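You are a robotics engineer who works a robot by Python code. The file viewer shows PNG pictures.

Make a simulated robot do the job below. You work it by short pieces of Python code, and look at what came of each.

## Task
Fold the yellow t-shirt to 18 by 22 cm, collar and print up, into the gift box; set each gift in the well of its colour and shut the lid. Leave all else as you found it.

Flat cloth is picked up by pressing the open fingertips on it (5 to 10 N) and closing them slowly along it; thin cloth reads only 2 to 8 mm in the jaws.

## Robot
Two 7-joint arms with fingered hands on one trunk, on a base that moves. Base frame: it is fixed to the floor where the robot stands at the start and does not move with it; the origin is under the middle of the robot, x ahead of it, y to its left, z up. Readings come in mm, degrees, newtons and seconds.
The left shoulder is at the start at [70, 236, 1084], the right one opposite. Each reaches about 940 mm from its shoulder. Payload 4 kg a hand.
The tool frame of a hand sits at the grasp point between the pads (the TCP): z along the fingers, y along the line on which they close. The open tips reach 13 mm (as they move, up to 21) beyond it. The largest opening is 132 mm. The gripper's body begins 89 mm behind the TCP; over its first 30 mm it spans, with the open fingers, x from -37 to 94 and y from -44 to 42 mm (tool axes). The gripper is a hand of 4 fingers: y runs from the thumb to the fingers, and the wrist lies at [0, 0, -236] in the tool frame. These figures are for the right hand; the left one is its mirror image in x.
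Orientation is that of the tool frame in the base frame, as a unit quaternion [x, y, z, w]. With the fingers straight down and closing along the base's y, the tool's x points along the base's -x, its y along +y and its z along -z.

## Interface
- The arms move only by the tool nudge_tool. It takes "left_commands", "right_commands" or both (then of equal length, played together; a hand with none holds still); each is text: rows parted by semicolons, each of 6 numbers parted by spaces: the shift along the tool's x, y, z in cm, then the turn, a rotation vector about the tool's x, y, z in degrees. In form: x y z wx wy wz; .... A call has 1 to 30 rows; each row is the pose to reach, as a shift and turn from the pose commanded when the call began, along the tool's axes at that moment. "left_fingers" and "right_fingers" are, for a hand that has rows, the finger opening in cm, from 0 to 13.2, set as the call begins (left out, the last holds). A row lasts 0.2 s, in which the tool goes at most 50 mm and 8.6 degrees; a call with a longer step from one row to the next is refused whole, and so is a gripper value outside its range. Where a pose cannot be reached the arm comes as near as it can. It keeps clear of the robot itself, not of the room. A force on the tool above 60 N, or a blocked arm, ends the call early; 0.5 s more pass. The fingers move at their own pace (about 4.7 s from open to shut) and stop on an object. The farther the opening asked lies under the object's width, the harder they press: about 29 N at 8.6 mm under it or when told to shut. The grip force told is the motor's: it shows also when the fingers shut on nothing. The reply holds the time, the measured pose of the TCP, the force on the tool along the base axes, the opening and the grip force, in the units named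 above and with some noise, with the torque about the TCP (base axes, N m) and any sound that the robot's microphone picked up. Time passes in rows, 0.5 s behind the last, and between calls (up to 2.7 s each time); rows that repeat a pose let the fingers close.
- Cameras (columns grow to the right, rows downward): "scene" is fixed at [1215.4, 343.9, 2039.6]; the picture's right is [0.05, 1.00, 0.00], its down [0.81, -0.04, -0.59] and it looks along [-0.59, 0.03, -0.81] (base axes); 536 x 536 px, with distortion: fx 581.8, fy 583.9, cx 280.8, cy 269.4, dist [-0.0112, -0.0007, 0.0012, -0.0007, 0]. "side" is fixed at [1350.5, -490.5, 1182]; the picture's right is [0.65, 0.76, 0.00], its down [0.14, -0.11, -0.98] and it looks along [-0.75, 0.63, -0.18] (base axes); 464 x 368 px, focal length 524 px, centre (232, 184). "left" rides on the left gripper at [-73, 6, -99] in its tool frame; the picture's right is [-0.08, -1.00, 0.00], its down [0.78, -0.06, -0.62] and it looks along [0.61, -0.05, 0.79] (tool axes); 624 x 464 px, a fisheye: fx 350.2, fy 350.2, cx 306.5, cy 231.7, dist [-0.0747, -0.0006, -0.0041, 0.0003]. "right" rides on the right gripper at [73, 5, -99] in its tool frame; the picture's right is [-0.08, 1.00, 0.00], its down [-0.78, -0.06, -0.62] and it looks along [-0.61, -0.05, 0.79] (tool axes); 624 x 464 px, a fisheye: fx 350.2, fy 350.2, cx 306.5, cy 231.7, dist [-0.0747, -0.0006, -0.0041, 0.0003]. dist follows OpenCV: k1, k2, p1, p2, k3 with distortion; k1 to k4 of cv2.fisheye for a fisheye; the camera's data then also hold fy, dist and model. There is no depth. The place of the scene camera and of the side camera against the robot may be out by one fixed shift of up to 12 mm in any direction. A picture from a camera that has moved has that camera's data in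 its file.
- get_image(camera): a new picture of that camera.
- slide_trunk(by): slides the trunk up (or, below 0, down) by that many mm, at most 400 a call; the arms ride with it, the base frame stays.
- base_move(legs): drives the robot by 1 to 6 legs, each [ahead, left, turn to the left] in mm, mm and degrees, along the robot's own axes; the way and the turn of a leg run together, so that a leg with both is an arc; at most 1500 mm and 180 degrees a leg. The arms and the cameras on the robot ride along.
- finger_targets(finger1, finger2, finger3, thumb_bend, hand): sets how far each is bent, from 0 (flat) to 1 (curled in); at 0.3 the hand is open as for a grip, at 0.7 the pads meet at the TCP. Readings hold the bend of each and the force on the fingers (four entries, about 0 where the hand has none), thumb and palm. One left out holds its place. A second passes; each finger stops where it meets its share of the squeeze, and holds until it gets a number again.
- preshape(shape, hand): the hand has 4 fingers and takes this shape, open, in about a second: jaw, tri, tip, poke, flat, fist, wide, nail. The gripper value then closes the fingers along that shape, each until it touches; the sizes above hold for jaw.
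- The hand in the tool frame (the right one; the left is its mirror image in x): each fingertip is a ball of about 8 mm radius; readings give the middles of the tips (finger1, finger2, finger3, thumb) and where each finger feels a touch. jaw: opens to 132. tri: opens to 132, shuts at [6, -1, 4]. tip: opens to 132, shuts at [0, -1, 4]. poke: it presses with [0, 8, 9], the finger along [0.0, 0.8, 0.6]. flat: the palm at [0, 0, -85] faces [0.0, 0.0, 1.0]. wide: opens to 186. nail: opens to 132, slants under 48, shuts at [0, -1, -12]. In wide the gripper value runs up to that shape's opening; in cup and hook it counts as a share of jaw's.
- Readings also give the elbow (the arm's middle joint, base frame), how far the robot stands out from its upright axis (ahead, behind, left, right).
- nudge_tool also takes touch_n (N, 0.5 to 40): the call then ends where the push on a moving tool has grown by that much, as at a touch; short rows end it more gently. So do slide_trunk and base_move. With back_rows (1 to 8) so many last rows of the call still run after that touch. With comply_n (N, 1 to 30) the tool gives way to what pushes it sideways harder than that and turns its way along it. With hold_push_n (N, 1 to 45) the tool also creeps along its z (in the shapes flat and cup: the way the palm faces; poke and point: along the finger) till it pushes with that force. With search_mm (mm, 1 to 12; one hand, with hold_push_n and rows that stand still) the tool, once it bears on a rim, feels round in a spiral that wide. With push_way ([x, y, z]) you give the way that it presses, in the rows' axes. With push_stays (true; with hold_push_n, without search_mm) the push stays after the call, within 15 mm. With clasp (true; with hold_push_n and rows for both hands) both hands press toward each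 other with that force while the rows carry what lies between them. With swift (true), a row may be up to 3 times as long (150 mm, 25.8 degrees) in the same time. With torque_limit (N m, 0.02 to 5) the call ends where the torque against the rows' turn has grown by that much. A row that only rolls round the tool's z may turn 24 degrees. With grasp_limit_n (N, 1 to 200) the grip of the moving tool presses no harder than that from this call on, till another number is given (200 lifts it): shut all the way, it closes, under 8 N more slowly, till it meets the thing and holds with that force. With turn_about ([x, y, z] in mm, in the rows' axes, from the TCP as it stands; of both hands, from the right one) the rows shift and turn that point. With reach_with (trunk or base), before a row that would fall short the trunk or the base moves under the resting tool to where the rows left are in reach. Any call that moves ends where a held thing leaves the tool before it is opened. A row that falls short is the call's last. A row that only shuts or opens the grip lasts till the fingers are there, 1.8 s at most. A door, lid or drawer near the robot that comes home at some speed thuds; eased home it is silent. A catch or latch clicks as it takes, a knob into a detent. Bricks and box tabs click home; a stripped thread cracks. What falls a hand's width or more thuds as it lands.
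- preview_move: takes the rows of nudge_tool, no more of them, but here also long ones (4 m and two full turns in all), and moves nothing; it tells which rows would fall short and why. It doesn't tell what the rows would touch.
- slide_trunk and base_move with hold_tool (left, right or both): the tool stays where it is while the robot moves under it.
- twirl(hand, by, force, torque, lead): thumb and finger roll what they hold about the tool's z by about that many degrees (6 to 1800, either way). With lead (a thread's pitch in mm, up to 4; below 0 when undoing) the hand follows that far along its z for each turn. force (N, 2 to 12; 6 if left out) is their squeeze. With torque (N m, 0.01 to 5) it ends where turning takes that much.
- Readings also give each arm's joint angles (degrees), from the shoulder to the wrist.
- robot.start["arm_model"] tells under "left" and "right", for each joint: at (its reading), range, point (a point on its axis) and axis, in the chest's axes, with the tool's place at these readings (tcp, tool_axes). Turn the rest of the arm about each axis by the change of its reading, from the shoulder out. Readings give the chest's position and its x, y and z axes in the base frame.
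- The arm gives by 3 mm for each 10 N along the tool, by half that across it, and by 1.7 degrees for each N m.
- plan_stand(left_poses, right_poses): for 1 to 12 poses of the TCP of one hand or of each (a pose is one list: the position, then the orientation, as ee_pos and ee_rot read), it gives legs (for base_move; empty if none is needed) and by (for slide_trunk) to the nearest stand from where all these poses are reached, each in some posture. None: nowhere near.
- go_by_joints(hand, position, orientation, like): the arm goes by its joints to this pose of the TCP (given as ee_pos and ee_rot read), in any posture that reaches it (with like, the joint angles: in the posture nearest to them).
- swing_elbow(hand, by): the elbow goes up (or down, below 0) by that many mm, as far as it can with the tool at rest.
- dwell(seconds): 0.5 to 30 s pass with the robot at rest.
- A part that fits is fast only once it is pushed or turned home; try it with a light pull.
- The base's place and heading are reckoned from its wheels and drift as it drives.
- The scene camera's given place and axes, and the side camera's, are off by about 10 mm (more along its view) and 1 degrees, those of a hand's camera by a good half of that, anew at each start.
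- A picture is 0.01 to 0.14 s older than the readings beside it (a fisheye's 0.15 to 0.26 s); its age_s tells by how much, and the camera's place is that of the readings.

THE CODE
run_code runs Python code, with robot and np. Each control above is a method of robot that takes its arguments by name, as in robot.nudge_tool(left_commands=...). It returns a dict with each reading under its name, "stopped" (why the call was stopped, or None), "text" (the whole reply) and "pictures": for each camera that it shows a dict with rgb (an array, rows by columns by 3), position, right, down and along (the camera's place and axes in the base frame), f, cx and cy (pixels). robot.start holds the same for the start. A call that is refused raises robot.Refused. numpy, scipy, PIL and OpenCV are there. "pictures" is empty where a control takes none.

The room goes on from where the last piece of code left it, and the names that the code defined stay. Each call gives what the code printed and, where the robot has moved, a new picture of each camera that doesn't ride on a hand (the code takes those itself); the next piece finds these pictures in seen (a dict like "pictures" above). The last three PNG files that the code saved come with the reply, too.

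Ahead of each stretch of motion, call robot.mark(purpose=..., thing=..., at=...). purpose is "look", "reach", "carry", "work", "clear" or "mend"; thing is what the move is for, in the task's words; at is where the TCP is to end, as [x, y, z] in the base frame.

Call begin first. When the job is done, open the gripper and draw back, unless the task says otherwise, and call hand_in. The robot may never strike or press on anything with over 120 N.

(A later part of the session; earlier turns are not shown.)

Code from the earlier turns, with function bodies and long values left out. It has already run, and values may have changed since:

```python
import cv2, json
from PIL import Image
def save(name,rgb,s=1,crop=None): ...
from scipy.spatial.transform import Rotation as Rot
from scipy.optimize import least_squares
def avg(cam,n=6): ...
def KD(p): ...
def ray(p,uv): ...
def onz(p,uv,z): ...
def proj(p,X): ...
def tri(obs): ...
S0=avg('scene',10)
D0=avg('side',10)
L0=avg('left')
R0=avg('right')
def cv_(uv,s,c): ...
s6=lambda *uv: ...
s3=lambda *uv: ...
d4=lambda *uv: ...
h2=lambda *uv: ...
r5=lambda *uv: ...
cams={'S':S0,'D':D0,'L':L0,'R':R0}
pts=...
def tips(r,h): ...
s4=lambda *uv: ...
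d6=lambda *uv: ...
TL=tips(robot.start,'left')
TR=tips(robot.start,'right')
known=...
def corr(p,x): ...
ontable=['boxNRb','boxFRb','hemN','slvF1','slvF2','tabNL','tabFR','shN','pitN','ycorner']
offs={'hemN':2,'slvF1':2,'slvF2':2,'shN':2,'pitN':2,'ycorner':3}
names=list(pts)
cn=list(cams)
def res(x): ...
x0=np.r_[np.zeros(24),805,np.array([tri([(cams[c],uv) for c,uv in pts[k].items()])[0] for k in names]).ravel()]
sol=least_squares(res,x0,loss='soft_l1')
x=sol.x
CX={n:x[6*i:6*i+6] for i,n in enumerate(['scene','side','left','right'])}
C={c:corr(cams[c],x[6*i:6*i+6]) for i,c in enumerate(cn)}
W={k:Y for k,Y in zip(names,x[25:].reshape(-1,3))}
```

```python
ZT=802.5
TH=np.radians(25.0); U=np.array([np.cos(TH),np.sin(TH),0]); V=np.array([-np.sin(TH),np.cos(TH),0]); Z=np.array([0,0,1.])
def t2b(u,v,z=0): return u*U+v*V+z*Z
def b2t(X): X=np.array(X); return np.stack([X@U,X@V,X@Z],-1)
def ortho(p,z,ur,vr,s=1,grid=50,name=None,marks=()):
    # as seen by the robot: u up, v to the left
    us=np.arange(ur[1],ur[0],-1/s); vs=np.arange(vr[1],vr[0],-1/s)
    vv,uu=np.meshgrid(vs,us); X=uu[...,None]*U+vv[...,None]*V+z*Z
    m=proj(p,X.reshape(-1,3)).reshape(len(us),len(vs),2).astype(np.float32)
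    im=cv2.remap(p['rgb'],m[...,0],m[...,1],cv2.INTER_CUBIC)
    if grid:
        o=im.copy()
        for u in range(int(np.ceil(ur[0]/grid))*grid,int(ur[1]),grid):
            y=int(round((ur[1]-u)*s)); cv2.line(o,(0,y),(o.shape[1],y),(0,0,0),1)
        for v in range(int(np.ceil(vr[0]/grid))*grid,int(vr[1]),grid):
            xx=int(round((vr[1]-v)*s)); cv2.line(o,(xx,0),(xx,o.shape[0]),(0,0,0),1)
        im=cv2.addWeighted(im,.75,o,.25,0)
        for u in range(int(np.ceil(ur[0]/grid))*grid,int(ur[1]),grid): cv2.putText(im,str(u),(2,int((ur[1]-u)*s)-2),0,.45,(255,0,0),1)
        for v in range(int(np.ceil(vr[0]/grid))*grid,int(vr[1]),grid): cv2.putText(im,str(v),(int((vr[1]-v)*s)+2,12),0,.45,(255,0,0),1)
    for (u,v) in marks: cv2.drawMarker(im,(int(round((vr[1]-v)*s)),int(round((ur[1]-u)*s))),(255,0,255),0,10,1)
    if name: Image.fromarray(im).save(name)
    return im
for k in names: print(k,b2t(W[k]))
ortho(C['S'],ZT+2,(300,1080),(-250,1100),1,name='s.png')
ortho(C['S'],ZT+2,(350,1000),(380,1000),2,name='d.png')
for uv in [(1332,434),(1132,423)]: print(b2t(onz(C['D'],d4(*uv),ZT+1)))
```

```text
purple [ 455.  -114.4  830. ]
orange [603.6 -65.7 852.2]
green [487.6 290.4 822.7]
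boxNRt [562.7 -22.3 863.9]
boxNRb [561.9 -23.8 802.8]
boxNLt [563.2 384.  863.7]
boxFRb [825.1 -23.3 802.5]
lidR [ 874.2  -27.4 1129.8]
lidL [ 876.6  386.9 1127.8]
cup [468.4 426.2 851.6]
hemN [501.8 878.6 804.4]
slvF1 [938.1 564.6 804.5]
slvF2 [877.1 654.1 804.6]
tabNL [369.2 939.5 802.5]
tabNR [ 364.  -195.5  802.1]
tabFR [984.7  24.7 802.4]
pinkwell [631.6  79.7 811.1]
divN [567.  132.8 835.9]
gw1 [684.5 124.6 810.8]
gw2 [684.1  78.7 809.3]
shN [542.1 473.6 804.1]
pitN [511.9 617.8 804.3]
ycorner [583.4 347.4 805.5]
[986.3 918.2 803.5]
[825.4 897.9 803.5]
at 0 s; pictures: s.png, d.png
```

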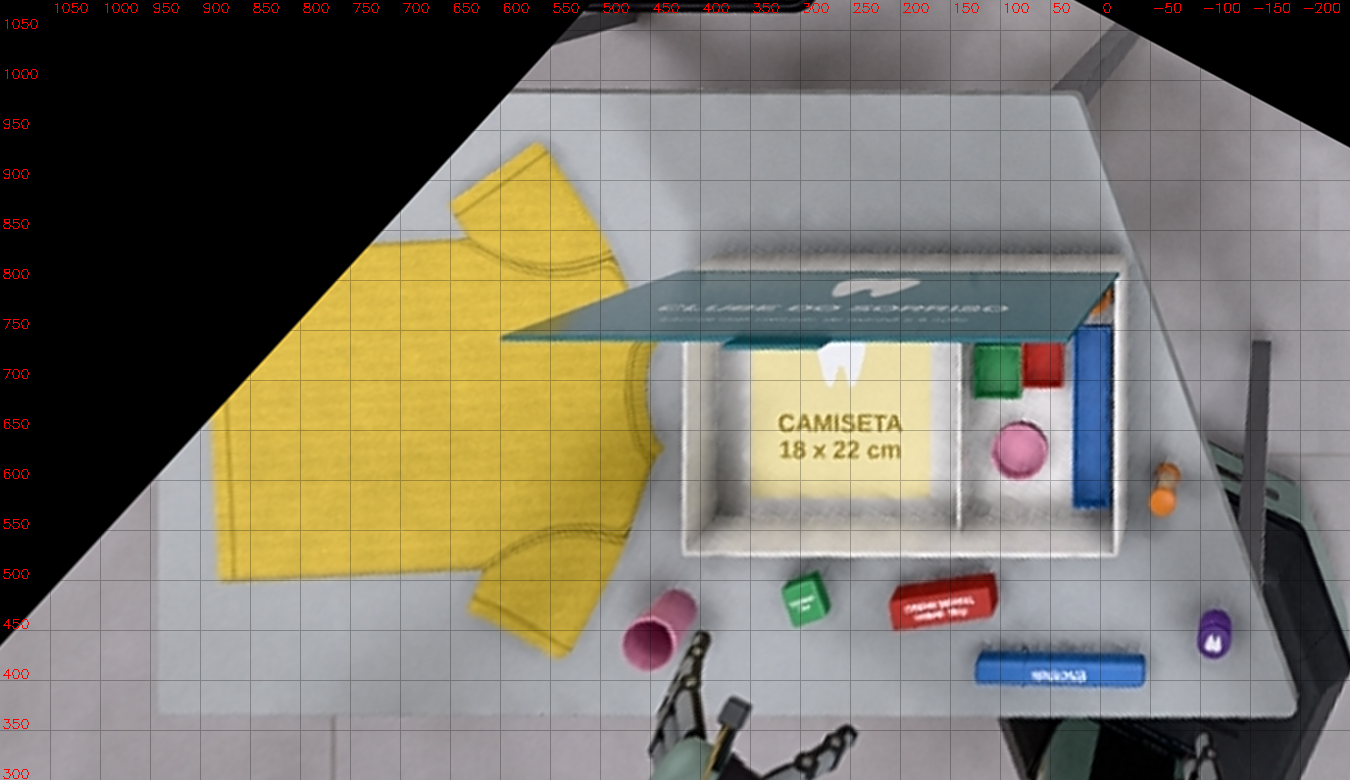

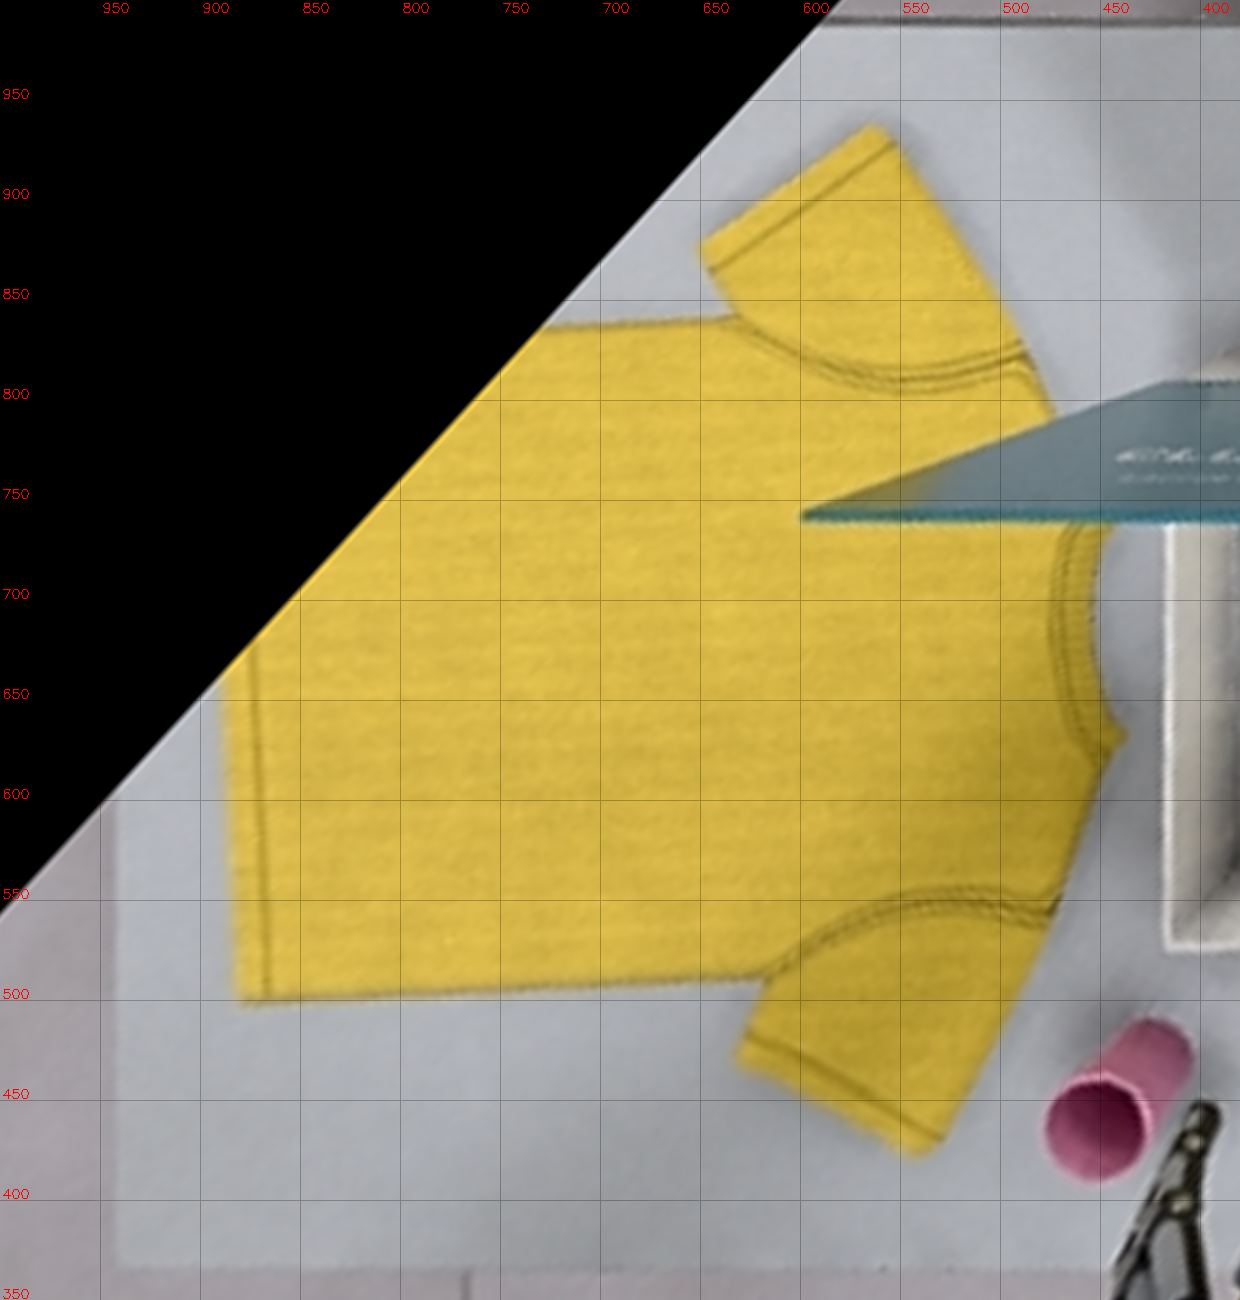

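```python
ortho(C['S'],0,(-900,1100),(-800,1400),.5,grid=100,name='s.png')
ortho(C['L'],0,(-900,1100),(-800,1400),.5,grid=100,name='l.png')
save('d.png',D0['rgb'],2.5)
for uv in [(291,330),(300,330),(418,340),(435,340),(440,330),(449,330)]:
    d=b2t(ray(C['side'] if 'side' in C else C['D'],uv)[0]); o=b2t(C['D']['position'])
    print(uv,[ (o+d*(v-o[1])/d[1]).round() for v in (0,100,850,900)])
```

```text
(291, 330) [array([685.,   0., 667.]), array([651., 100., 616.]), array([401., 850., 230.]), array([385., 900., 204.])]
(300, 330) [array([705.,   0., 671.]), array([674., 100., 620.]), array([438., 850., 238.]), array([423., 900., 212.])]
(418, 340) [array([943.,   0., 699.]), array([935., 100., 651.]), array([877., 850., 289.]), array([874., 900., 264.])]
(435, 340) [array([973.,   0., 705.]), array([969., 100., 658.]), array([934., 850., 301.]), array([931., 900., 277.])]
(440, 330) [array([981.,   0., 727.]), array([977., 100., 682.]), array([948., 850., 341.]), array([946., 900., 319.])]
(449, 330) [array([997.,   0., 731.]), array([994., 100., 686.]), array([976., 850., 347.]), array([975., 900., 325.])]
at 0 s; pictures: s.png, l.png, d.png
```

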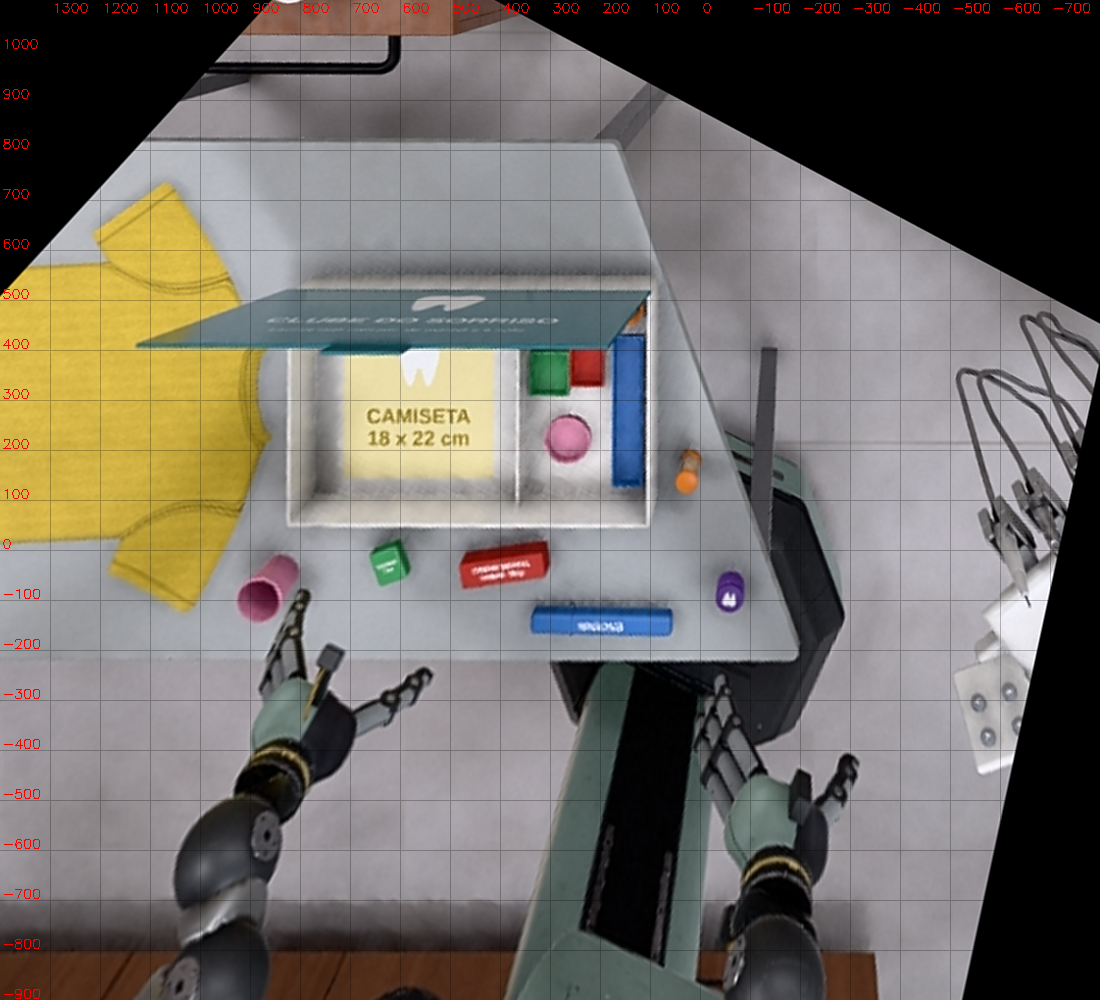

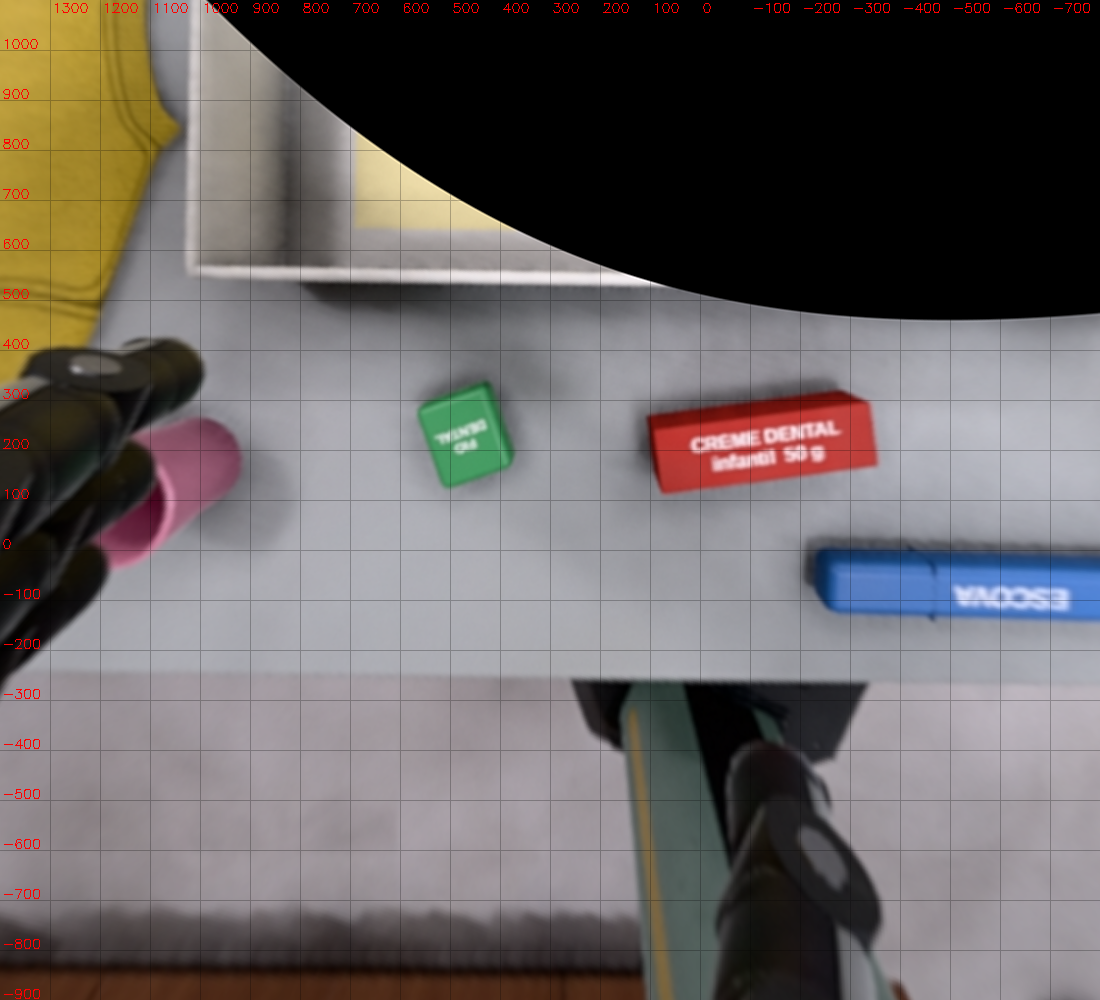

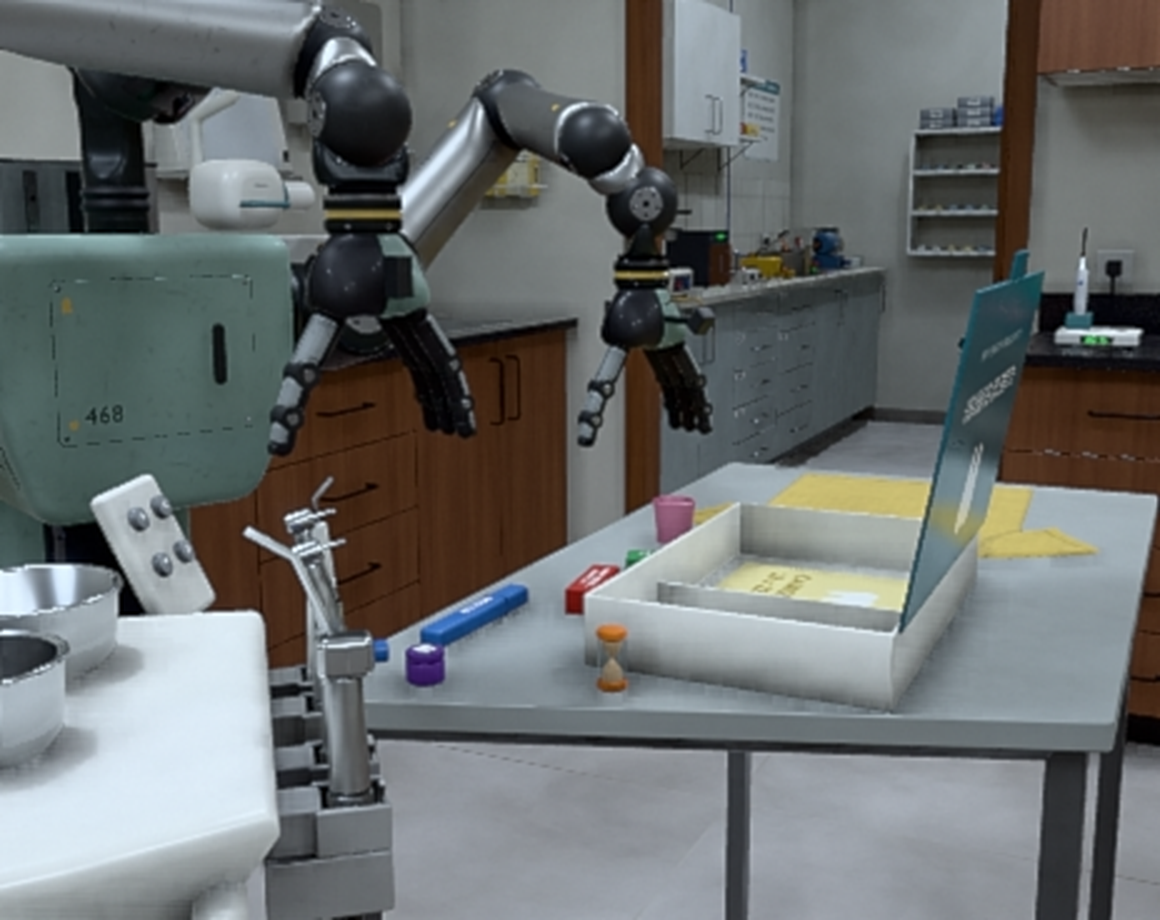

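```python
AM=robot.start['arm_model']
def fk(h,q,full=False):
    m=AM[h]; Rm=np.eye(3); t=np.zeros(3); J=[]
    for i in range(7):
        a=np.array(m['axis'][i]); a=a/np.linalg.norm(a); p=np.array(m['point'][i])
        J.append((Rm@p+t,Rm@a))
        r=Rot.from_rotvec(a*np.radians(q[i]-m['at'][i])).as_matrix()
        t=Rm@(p-r@p)+t; Rm=Rm@r
    P=Rm@np.array(m['tcp'])+t; O=Rm@np.array(m['tool_axes']).T
    return (P,O,J) if full else (P,O)
def ik(h,P,O,q0,it=60):
    m=AM[h]; lo,hi=np.array(m['range']).T; q=np.array(q0,float); mid=(lo+hi)/2
    for k in range(it):
        p,o,J=fk(h,q,True); e=np.r_[P-p,200*Rot.from_matrix(O@o.T).as_rotvec()]
        if np.linalg.norm(e)<.3 and k>3: break
        A=np.array([np.r_[np.cross(a,p-c),200*a] for c,a in J]).T
        w=np.clip(np.minimum(q-lo,hi-q)/25,.03,1); Aw=A*w
        n=np.linalg.norm(e); e=e*min(1,80/max(n,1e-9))
        Pi=Aw.T@np.linalg.inv(Aw@Aw.T+100*np.eye(6)); dq=w*(Pi@e)
        g=np.radians(np.clip(20-(q-lo),0,None)-np.clip(20-(hi-q),0,None))*.1*(k<it-15)
        dq+=(np.eye(7)-np.linalg.pinv(A)@A)@g
        q=np.clip(q+np.degrees(dq),lo+1,hi-1)
    p,o=fk(h,q); return q,np.linalg.norm(np.r_[P-p,200*Rot.from_matrix(O@o.T).as_rotvec()])
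def ori(ydir,tilt=(0,0,0)):
    y=np.array(ydir,float); y/=np.linalg.norm(y); z=-Z; O=np.c_[np.cross(y,z),y,z]
    return Rot.from_rotvec(np.radians(tilt)).as_matrix()@O
SA=np.radians(2.8); A_=np.cos(SA)*U+np.sin(SA)*V; B_=-np.sin(SA)*U+np.cos(SA)*V; SO=t2b(676.5,624.5,ZT)
def sh(a,b,z=0): return SO+a*A_+b*B_+z*Z
def test(h,poses,stand,q0,pr=True):
    u,v,hd,zc=stand; Rb=Rot.from_euler('z',25+hd,degrees=True).as_matrix(); c=t2b(u,v,zc)+Rb@np.array([4.6,-2.4,0]); q=q0; out=[]
    for P,O in poses:
        q,e=ik(h,Rb.T@(P-c),Rb.T@O,q); lo,hi=np.array(AM[h]['range']).T
        el=b2t(Rb@fk(h,q,True)[2][3][0]+c)
        out.append((e,np.min(np.minimum(q-lo,hi-q))))
        if pr: print('  ',h,b2t(P).round(),q.round(),round(e,1),'elbow',el.round())
    return np.array(out),q
def foldposes(s,a0,a1,b,tilt):
    return [(sh(s*(a0+(a1-a0)*(1-np.cos(np.pi*t))/2),b,15+.4*(a0-a1)*np.sin(np.pi*t)),ori(-A_,-s*B_*tilt*t)) for t in(0,.5,1)]
for stand in [(60,640,0,1084),(100,640,0,1084),(100,640,0,1200)]:
    print('near',stand)
    test('left',foldposes(-1,125,45,240,35),stand,AM['left']['at']);test('right',foldposes(-1,195,-25,-62,35),stand,AM['right']['at'])
for stand in [(200,580,0,1084),(230,570,0,1084),(230,570,10,1084)]:
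    print('far',stand)
    test('left',foldposes(1,125,45,240,35),stand,AM['left']['at']);test('right',foldposes(1,205,-25,-62,35),stand,AM['right']['at'])
```

```text
near (60, 640, 0, 1084)
   left [540. 858. 818.] [-53. 142.  48. 117. -62.  18. -15.] 0.1 elbow [ 374. 1065. 1244.]
   left [580. 860. 850.] [-65. 146.  61.  89. -83.  35. -37.] 17.3 elbow [ 413. 1043. 1201.]
   left [620. 862. 818.] [-65. 146.  52.  77. -80.  47. -45.] 88.6 elbow [ 413. 1045. 1196.]
   right [485. 553. 818.] [ 128.   18. -126.  122.  -52.   19.    6.] 0.1 elbow [ 408.  317. 1279.]
   right [595. 558. 906.] [ 127.    2. -137.   78.  -65.   62.  -27.] 0.0 elbow [ 421.  410. 1278.]
   right [704. 564. 818.] [  87.   -5. -146.   11.   51.  114.   64.] 55.2 elbow [ 475.  446. 1040.]
near (100, 640, 0, 1084)
   left [540. 858. 818.] [-48. 141.  44. 125. -59.  17.  -9.] 0.0 elbow [ 397. 1073. 1258.]
   left [580. 860. 850.] [-63. 146.  60.  97. -83.  36. -32.] 1.0 elbow [ 448. 1043. 1211.]
   left [620. 862. 818.] [-65. 146.  52.  82. -82.  47. -43.] 66.9 elbow [ 453. 1045. 1196.]
   right [485. 553. 818.] [ 128.   19. -123.  130.  -54.   17.   12.] 0.2 elbow [ 447.  309. 1279.]
   right [595. 558. 906.] [ 130.    7. -132.   89.  -63.   57.  -19.] 0.0 elbow [ 451.  378. 1292.]
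   right [704. 564. 818.] [ 105.  -12. -146.   40.  -82.   74.  -60.] 57.4 elbow [ 504.  487. 1147.]
near (100, 640, 0, 1200)
   left [540. 858. 818.] [-64. 144.  40. 120. -51.   2. -11.] 0.1 elbow [ 446. 1058. 1308.]
   left [580. 860. 850.] [-65. 146.  44. 100. -60.  29. -24.] 23.4 elbow [ 453. 1047. 1308.]
   left [620. 862. 818.] [-65. 146.  37.  87. -54.  44. -30.] 99.1 elbow [ 453. 1049. 1305.]
   right [485. 553. 818.] [ 113.   14. -131.  124.  -49.    1.    9.] 0.2 elbow [ 495.  339. 1315.]
   right [595. 558. 906.] [ 117.    8. -133.   90.  -57.   44.  -15.] 0.0 elbow [ 490.  375. 1341.]
   right [704. 564. 818.] [  90.  -13. -146.   29.  -82.   66.  -59.] 51.5 elbow [ 506.  497. 1176.]
far (200, 580, 0, 1084)
   left [790. 870. 818.] [-60. 145.  47.  88. -66.  25. -38.] 0.1 elbow [ 540.  993. 1214.]
   left [750. 868. 850.] [-40. 138.  32. 117. -50.   7. -22.] 0.0 elbow [ 464. 1030. 1276.]
   left [710. 866. 818.] [-37. 135.  20. 137. -38. -27. -17.] 0.0 elbow [ 445. 1051. 1270.]
   right [884. 573. 818.] [ 105.  -17. -144.   35.  -62.   55.  -34.] 0.2 elbow [ 594.  457. 1148.]
   right [769. 567. 910.] [ 140.    1. -134.  102.  -42.   24.    6.] 0.0 elbow [ 513.  355. 1336.]
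   right [655. 561. 818.] [ 139.  -10. -130.  133.  -47.  -17.   39.] 0.0 elbow [ 510.  424. 1324.]
far (230, 570, 0, 1084)
   left [790. 870. 818.] [-55. 142.  42.  97. -63.  24. -35.] 0.1 elbow [ 549. 1000. 1230.]
   left [750. 868. 850.] [-36. 134.  30. 123. -52.   5. -22.] 0.0 elbow [ 472. 1040. 1274.]
   left [710. 866. 818.] [-33. 129.  18. 142. -41. -29. -19.] 0.2 elbow [ 450. 1066. 1257.]
   right [884. 573. 818.] [ 113.  -12. -141.   55.  -52.   49.  -20.] 0.1 elbow [ 620.  420. 1194.]
   right [769. 567. 910.] [ 144.   -0. -134.  107.  -38.   23.   11.] 0.0 elbow [ 525.  355. 1351.]
   right [655. 561. 818.] [ 142.  -15. -126.  136.  -48.  -16.   47.] 0.1 elbow [ 520.  443. 1332.]
far (230, 570, 10, 1084)
   left [790. 870. 818.] [-65. 146.  59.  90. -69.  20. -40.] 29.8 elbow [ 508. 1028. 1199.]
   left [750. 868. 850.] [-61. 137.  64. 113. -68.   1. -28.] 0.0 elbow [ 466. 1066. 1205.]
   left [710. 866. 818.] [-60. 129.  53. 134. -56. -28. -22.] 0.0 elbow [ 427. 1099. 1188.]
   right [884. 573. 818.] [ 117.    5. -139.   71.  -53.   40.  -15.] 0.0 elbow [ 659.  392. 1223.]
   right [769. 567. 910.] [ 142.   14. -133.  115.  -49.   18.   12.] 0.0 elbow [ 575.  327. 1343.]
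   right [655. 561. 818.] [ 138.   -8. -128.  143.  -56.  -17.   56.] 0.2 elbow [ 565.  461. 1327.]
at 0 s; pictures: none, as the robot has not moved
```

```python
rng=np.random.default_rng(0)
def allik(h,P,O,stand,n=40):
    u,v,hd,zc=stand; Rb=Rot.from_euler('z',25+hd,degrees=True).as_matrix(); c=t2b(u,v,zc)+Rb@np.array([4.6,-2.4,0])
    lo,hi=np.array(AM[h]['range']).T; S={}
    for i in range(n):
        q,e=ik(h,Rb.T@(P-c),Rb.T@O,lo+(hi-lo)*rng.uniform(.1,.9,7),50)
        if e<1:
            key=(q[1]>90,int(np.round(q[2]/100)),q[5]>0); mg=np.min(np.minimum(q-lo,hi-q))
            if key not in S or S[key][0]<mg: S[key]=(mg,q,b2t(Rb@fk(h,q,True)[2][3][0]+c))
    return S
st=(160,600,0,1150)
for h,(P,O) in [('left',foldposes(-1,125,45,240,35)[0]),('left',foldposes(-1,125,45,240,35)[2]),('left',foldposes(1,125,45,240,35)[0]),('right',foldposes(-1,195,-25,-62,35)[0]),('right',foldposes(-1,195,-25,-62,35)[2])]:
    print(h,b2t(P).round())
    for k,(mg,q,el) in allik(h,P,O,st).items(): print('   ',round(mg),q.round(),el.round())
```

```text
left [540. 858. 818.]
    8 [-58. 128.  45. 134. -63.   2. -12.] [ 440. 1090. 1257.]
    4 [-62. 126.  51. 134. -68.   1. -13.] [ 438. 1099. 1238.]
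    8 [ 107.   58. -115.  134.  -76.   -1.  -14.] [ 435. 1111. 1201.]
    7 [ 125.   50. -140.  135.  -60.    2.  -12.] [ 441. 1083. 1272.]
left [620. 862. 818.]
    5 [105. -17. 135.  79.  79.  50.  46.] [ 564.  752. 1221.]
    4 [ 109.   22. -143.   80.  -74.   53.  -46.] [ 551.  945. 1235.]
left [790. 870. 818.]
    5 [112. -18. 138.  78.  53.  29.  32.] [ 553.  746. 1256.]
    15 [ 109.   28. -132.   76.  -62.   24.  -40.] [ 539.  975. 1234.]
right [485. 553. 818.]
    12 [ 105.   15. -108.  132.  -70.    1.   23.] [ 567.  301. 1228.]
    7 [  99.   16. -103.  132.  -77.   -0.   22.] [ 571.  293. 1197.]
right [704. 564. 818.]
at 0 s; pictures: none, as the robot has not moved
```

```python
qL=[115,45,-125,125,-68,1,-13]; qR=[120,15,-120,128,-58,10,15]
for st in [(170,555,0,1084),(190,555,0,1084),(190,555,5,1084),(190,555,5,1140),(170,555,8,1084)]:
    print(st)
    o,q1=test('left',foldposes(-1,125,45,240,20)+foldposes(1,125,45,240,30),st,qL,False); print('  L',o.T.round(0).tolist())
    o,q2=test('right',foldposes(-1,195,-25,-62,20)+foldposes(1,195,-25,-62,30),st,qR,False); print('  R',o.T.round(0).tolist())
st=(185,555,5,1084)
test('left',foldposes(-1,125,45,240,20)+foldposes(1,125,45,240,30),st,qL);test('right',foldposes(-1,195,-25,-62,20)+foldposes(1,195,-25,-62,30),st,qR)
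# base outline and chest from the scene picture
for z in (30,250): print(z,[onz(C['S'],s3(*uv),z).round() for uv in [(140,722),(25,590),(5,570),(25,425),(70,385),(120,690),(310,312)]])
print(tri([(C['S'],(183,180)),(C['D'],(106,192))]),tri([(C['S'],(143,150)),(C['D'],(88,141))]))
```

```text
(170, 555, 0, 1084)
  L [[0.0, 0.0, 0.0, 0.0, 0.0, 0.0], [7.0, 8.0, 8.0, 14.0, 17.0, 17.0]]
  R [[0.0, 0.0, 0.0, 13.0, 0.0, 0.0], [13.0, 21.0, 12.0, 1.0, 5.0, 8.0]]
(190, 555, 0, 1084)
  L [[0.0, 0.0, 0.0, 0.0, 0.0, 0.0], [3.0, 8.0, 8.0, 14.0, 17.0, 14.0]]
  R [[0.0, 0.0, 0.0, 3.0, 0.0, 0.0], [10.0, 22.0, 15.0, 1.0, 11.0, 12.0]]
(190, 555, 5, 1084)
  L [[0.0, 0.0, 0.0, 0.0, 0.0, 0.0], [7.0, 10.0, 10.0, 16.0, 20.0, 17.0]]
  R [[0.0, 0.0, 0.0, 0.0, 0.0, 0.0], [6.0, 23.0, 16.0, 8.0, 17.0, 14.0]]
(190, 555, 5, 1140)
  L [[0.0, 0.0, 0.0, 0.0, 0.0, 0.0], [9.0, 13.0, 12.0, 18.0, 21.0, 18.0]]
  R [[0.0, 0.0, 0.0, 0.0, 0.0, 0.0], [8.0, 25.0, 16.0, 8.0, 17.0, 17.0]]
(170, 555, 8, 1084)
  L [[0.0, 0.0, 0.0, 0.0, 0.0, 0.0], [13.0, 11.0, 10.0, 16.0, 22.0, 21.0]]
  R [[0.0, 0.0, 0.0, 0.0, 0.0, 0.0], [7.0, 22.0, 14.0, 6.0, 16.0, 15.0]]
   left [540. 858. 818.] [ 130.   57. -128.  136.  -73.   12.  -19.] 0.0 elbow [ 383. 1085. 1204.]
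   left [580. 860. 850.] [ 132.   46. -131.  119.  -74.   29.  -28.] 0.0 elbow [ 421. 1043. 1241.]
   left [620. 862. 818.] [ 122.   35. -135.  100.  -74.   38.  -38.] 0.0 elbow [ 484.  993. 1225.]
   left [790. 870. 818.] [ 115.   28. -130.   77.  -68.   28.  -46.] 0.0 elbow [ 520.  957. 1203.]
   left [750. 868. 850.] [ 124.   44. -126.  105.  -64.    7.  -33.] 0.0 elbow [ 450. 1033. 1219.]
   left [710. 866. 818.] [ 122.   56. -128.  126.  -58.  -19.  -28.] 0.0 elbow [ 405. 1081. 1182.]
   right [485. 553. 818.] [ 123.   10. -108.  137.  -59.   14.   38.] 0.0 elbow [ 576.  317. 1264.]
   right [595. 558. 906.] [ 130.   14. -114.  111.  -62.   41.    9.] 0.0 elbow [ 552.  287. 1296.]
   right [704. 564. 818.] [ 116.    1. -131.   77.  -61.   54.  -15.] 0.0 elbow [ 596.  370. 1218.]
   right [874. 572. 818.] [ 107.  -11. -140.   40.  -64.   51.  -32.] 0.1 elbow [ 598.  438. 1158.]
   right [764. 567. 906.] [ 135.    6. -130.   99.  -51.   24.    3.] 0.0 elbow [ 539.  333. 1315.]
   right [655. 561. 818.] [ 133.   -1. -127.  129.  -53.  -11.   34.] 0.0 elbow [ 540.  379. 1306.]
30 [array([ 243., -111.,   30.]), array([  48., -276.,   30.]), array([  16., -306.,   30.]), array([-215., -308.,   30.]), array([-281., -252.,   30.]), array([ 198., -140.,   30.]), array([-393.,   83.,   30.])]
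250 [array([350., -60., 250.]), array([ 176., -207.,  250.]), array([ 148., -233.,  250.]), array([ -57., -235.,  250.]), array([-116., -186.,  250.]), array([310., -86., 250.]), array([-215.,  112.,  250.])]
(array([ 91.5, 137.2, 907.8]), [5.2, 5.2]) (array([ 138.8,   68.3, 1054.9]), [0.5, 0.5])
at 0 s; pictures: none, as the robot has not moved
```

```python
ST=dict(robot.start)
def upd(r,show=True):
    ST.update({k:v for k,v in r.items() if k not in('pictures','text')})
    if show:
        print('t',r.get('time'),'stopped',r.get('stopped'))
        for h in('left','right'):
            if h+'_ee_pos' in r: print(' ',h,b2t(r[h+'_ee_pos']),'F',b2t(r[h+'_contact_force']),'w',r[h+'_width'],'g',r[h+'_grip_force'],'q',np.round(r[h+'_joint angles']))
    return r
def pose(h): return np.array(ST[h+'_ee_pos']),Rot.from_quat(ST[h+'_ee_rot']).as_matrix()
def stand_now():
    x,y,hd=ST['robot x, y, heading']; t=b2t([x,y,0]); return (t[0],t[1],hd-25,ST['chest position'][2])
robot.mark(purpose='reach',thing='yellow t-shirt',at=sh(-130,240,150).tolist())
r=upd(robot.base_move(legs=[[0,250,30],[168,293,0]]))
print(r['text']); print(stand_now())
```

```text
t 4.2 stopped None
  left [ 473.2 1019.4  961.1] F [0. 0. 0.] w 132.0 g 0.0 q [  15.  132.   -7.  127.  -71.   39. -144.]
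  right [ 662.3  619.1 1024.4] F [-0.1  0.2 -0.2] w 132.0 g 0.0 q [ 141.    2. -114.   88.  -71.   51.   84.]
time: 4.2
left_ee_pos: [-2.0, 1123.9, 961.1]
left_ee_rot: [-0.261, 0.965, -0.006, -0.003]
left_contact_force: [0.0, 0.0, 0.0]
left_moment: [0.0, 0.01, 0.0]
left_width: 132.0
left_grip_force: 0.0
left_shape: jaw
left_bend: [0.3, 0.3, 0.3, 0.3]
left_finger forces: [0.0, 0.0, 0.1, 0.1, 0.1, 0.0]
left_fingertips: [[-22.2, 74.0, 4.8], [0.4, 73.8, 5.0], [23.4, 73.6, 5.4], [0.2, -76.2, 4.4]]
left_joint angles: [14.9, 132.1, -6.9, 127.4, -70.8, 38.7, -144.4]
left_elbow: [-278.0, 1018.2, 1314.1]
right_ee_pos: [338.6, 841.0, 1024.4]
right_ee_rot: [-0.262, 0.965, 0.0, -0.002]
right_contact_force: [-0.2, 0.1, -0.2]
right_moment: [-0.02, -0.02, 0.01]
right_width: 132.0
right_grip_force: 0.0
right_shape: jaw
right_bend: [0.3, 0.3, 0.3, 0.3]
right_finger forces: [0.1, 0.0, 0.0, 0.0, 0.0, 0.0]
right_fingertips: [[23.0, 74.0, 4.8], [0.0, 73.2, 4.9], [-23.0, 73.7, 4.5], [-0.1, -74.8, 3.6]]
right_joint angles: [140.6, 2.1, -113.9, 88.1, -70.6, 51.2, 84.1]
right_elbow: [308.1, 532.0, 1344.9]
trunk travel left (down, up): [-563.0, 377.0]
robot x, y, heading: [-62.4, 569.8, 30.5]
stands out: [530.0, 290.0, 580.0, 300.0]
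chest position: [-61.8, 573.3, 1083.7]
chest axes: [[0.8626, 0.5058, -0.0029], [-0.5059, 0.8626, -0.0026], [0.0012, 0.0037, 1.0]]
(np.float64(184.25427962876356), np.float64(542.7855565861028), 5.5, 1083.7)
at 4 s; pictures: scene, side
```

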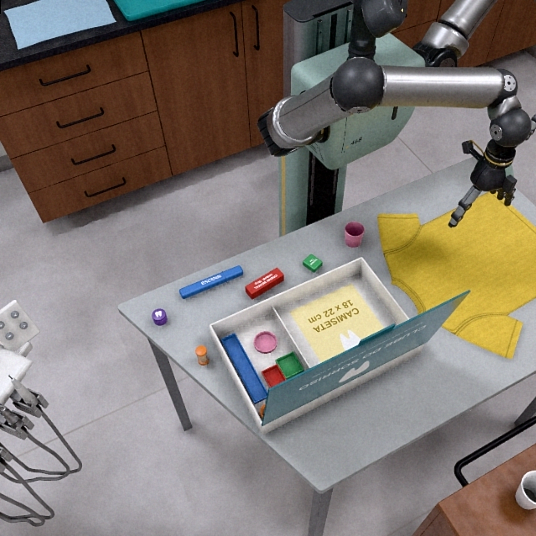

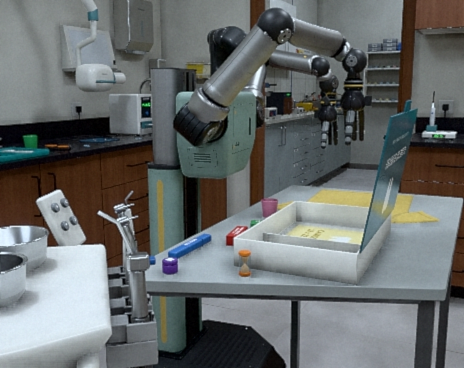

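```python
def quat(O): return Rot.from_matrix(O).as_quat().tolist()
def hc(h,n=3):
    p=avg(h,n); q=corr(p,CX[h]); q['raw']={k:v for k,v in p.items() if k!='rgb'}; q['hand']=h; q['pose']=pose(h); q['tips']=np.array(ST[h+'_fingertips']); return q
def sc(n=4,cam='scene'): return corr(avg(cam,n),CX[cam])
R1=hc('right'); S1=sc()
robot.mark(purpose='reach',thing='yellow t-shirt, near hem corner',at=sh(-135,238,110).tolist())
try:
    r=upd(robot.go_by_joints(hand='left',position=sh(-135,238,110).tolist(),orientation=quat(ori(-A_)),like=[128,55,-125,133,-70,15,-19]))
except robot.Refused as e: print('refused',e)
L1=hc('left')
save('l.png',L1['rgb'],2)
ortho(R1,ZT+2,(350,1000),(380,1000),1.5,name='r.png')
ortho(L1,ZT+2,(350,1000),(380,1000),1.5,name='d.png')
```

```text
t 10.2 stopped None
  left [530.  855.7 912.5] F [ 0.   0.1 -0.2] w 132.0 g 0.1 q [ 143.   58. -122.  136.  -82.   29.  -20.]
  right [ 661.6  618.2 1025. ] F [-0.6 -0.3 -0.1] w 132.0 g 0.1 q [ 141.    2. -114.   88.  -71.   51.   84.]
at 10 s; pictures: scene, side, l.png, r.png, d.png
```

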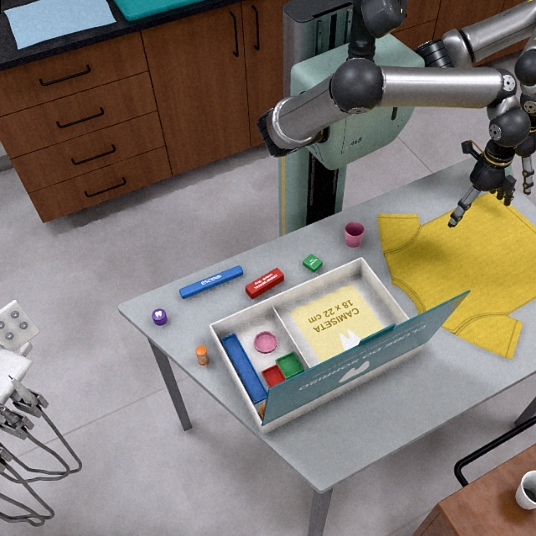

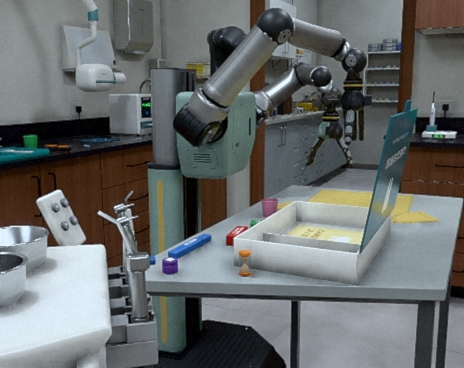

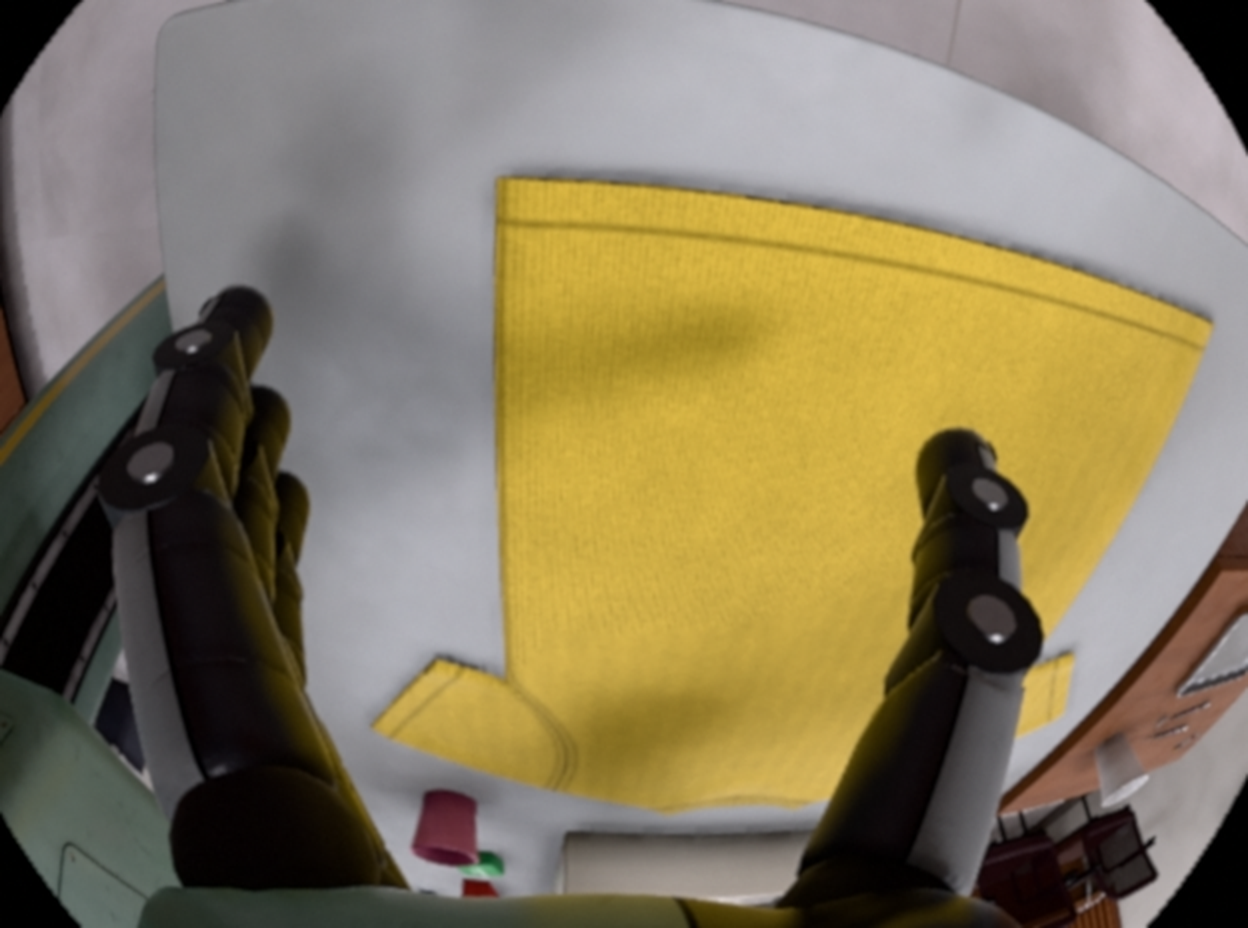

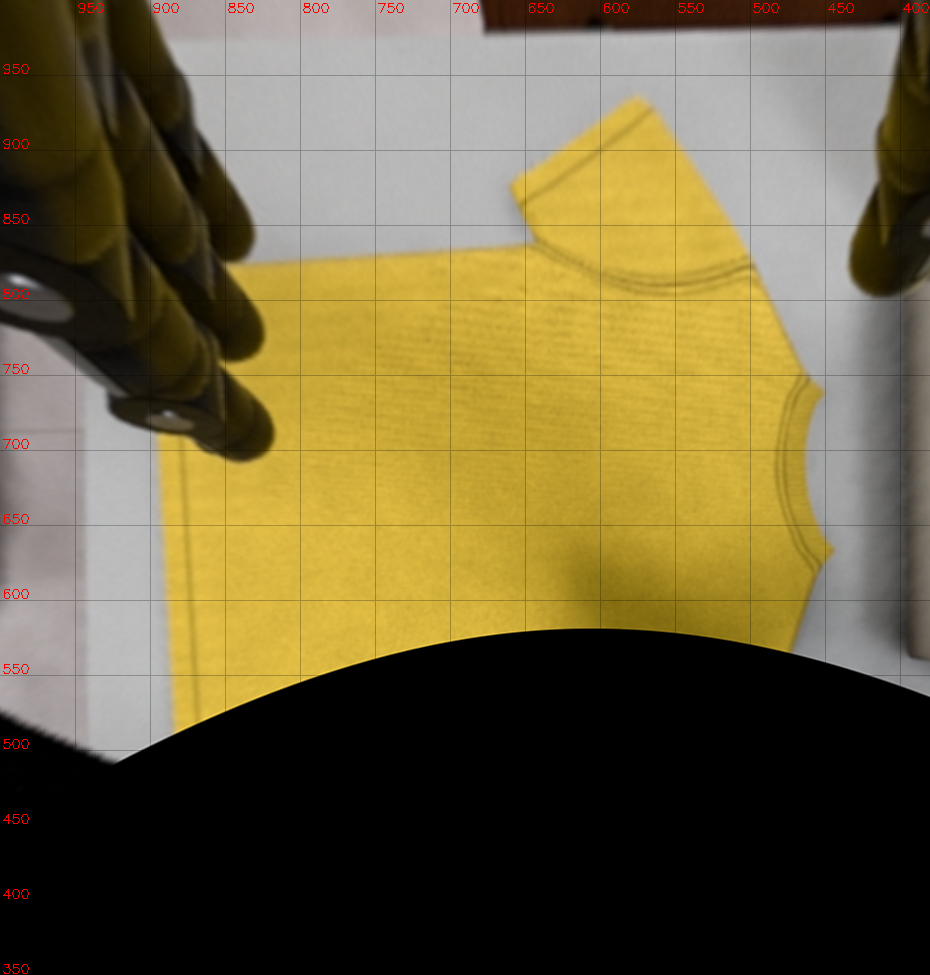

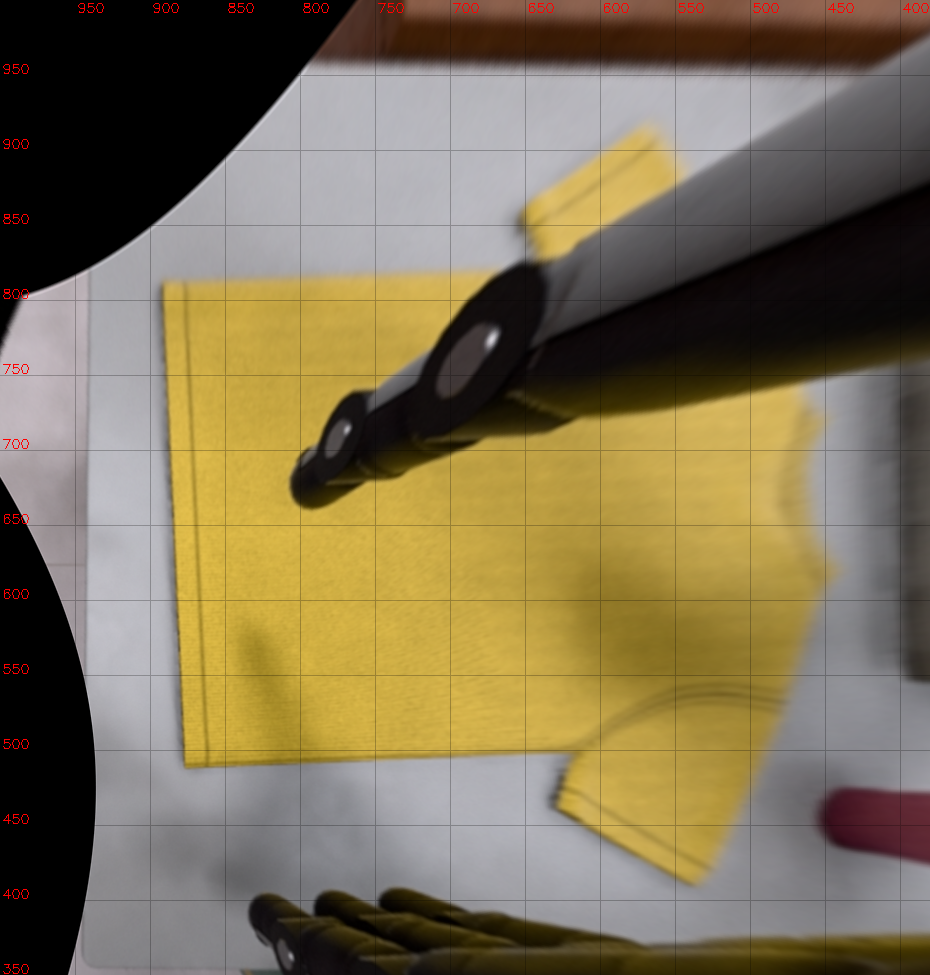

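```python
from scipy.spatial.transform import Slerp
from scipy.interpolate import PchipInterpolator
CMD={}
def sync(*hs):
    for h in hs or('left','right'): CMD[h]=pose(h)
def rowtext(h,poses):
    P0,O0=CMD[h]
    return '; '.join(' '.join('%.3f'%a for a in np.r_[O0.T@(P-P0)/10,np.degrees(Rot.from_matrix(O0.T@O).as_rotvec())]) for P,O in poses)
def curve(h,wps,start=None):
    st=start or CMD[h]; Ps=[st[0]]; Os=[st[1]]
    for w in wps:
        if isinstance(w,tuple): Ps.append(np.array(w[0],float)); Os.append(w[1])
        else: Ps.append(np.array(w,float)); Os.append(Os[-1])
    Ps=np.array(Ps); Rs=Rot.from_matrix(np.array(Os))
    d=np.maximum(np.maximum(np.linalg.norm(np.diff(Ps,axis=0),axis=1),np.degrees((Rs[:-1].inv()*Rs[1:]).magnitude())*4),1e-3)
    s=np.r_[0,np.cumsum(d)]/d.sum(); s[-1]=1; f=PchipInterpolator(s,Ps); g=Slerp(s,Rs)
    return lambda t:(f(min(max(t,0),1)),g(min(max(t,0),1)).as_matrix())
def ease(t,a=.25):
    v=1/(1-a)
    return v*t*t/(2*a) if t<a else (1-v*(1-t)**2/(2*a) if t>1-a else v*(t-a/2))
def sample(fs,step=36,rstep=7.5,nmin=2):
    for n in range(nmin,200):
        out={h:[f(ease(i/n)) for i in range(n+1)] for h,f in fs.items()}
        if all(np.linalg.norm(p[i+1][0]-p[i][0])<=step and np.degrees(Rot.from_matrix(p[i][1].T@p[i+1][1]).magnitude())<=rstep for p in out.values() for i in range(n)):
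            return {h:p[1:] for h,p in out.items()}
def play(ps,lf=None,rf=None,show=True,preview=False,**kw):
    n=len(next(iter(ps.values()))); 
    if preview:
        k=int(np.ceil(n/30)); r=robot.preview_move(**{h+'_commands':rowtext(h,p[::-1][::k][::-1]) for h,p in ps.items()}); print(r['text']); return r
    for i in range(0,n,30):
        a={h+'_commands':rowtext(h,p[i:i+30]) for h,p in ps.items()}
        if i==0:
            if lf is not None: a['left_fingers']=lf/10
            if rf is not None: a['right_fingers']=rf/10
        r=upd(robot.nudge_tool(**a,**kw),show)
        for h,p in ps.items(): CMD[h]=p[i:i+30][-1]
        extra=[l for l in r['text'].split('\n') if not l.split(':')[0] in r]
        if extra and show: print('  >>',extra)
        if r['stopped']: sync(*ps.keys()); break
    return r
def go(left=None,right=None,step=36,rstep=7.5,nmin=2,hold=0,**kw):
    fs={h:curve(h,w) for h,w in(('left',left),('right',right)) if w is not None}
    ps=sample(fs,step,rstep,nmin)
    return play({h:p+[p[-1]]*hold for h,p in ps.items()},**kw)
sync()
mv=dict(left=[(sh(-147,236,55),ori(-A_))],right=[(sh(-190,-62,130),ori(-A_+.2*B_)),(sh(-212,-62,55),ori(-A_))])
go(**mv,preview=True)
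```

```text
every row is in reach
left fingertips at the last pose, as now bent (base frame): [[33.0, 978.0, 852.0], [44.0, 957.0, 852.0], [55.0, 937.0, 852.0], [177.0, 1027.0, 854.0]]
right fingertips at the last pose, as now bent (base frame): [[136.0, 642.0, 852.0], [125.0, 663.0, 852.0], [114.0, 683.0, 852.0], [257.0, 732.0, 853.0]]
at 10 s; pictures: scene, side
```

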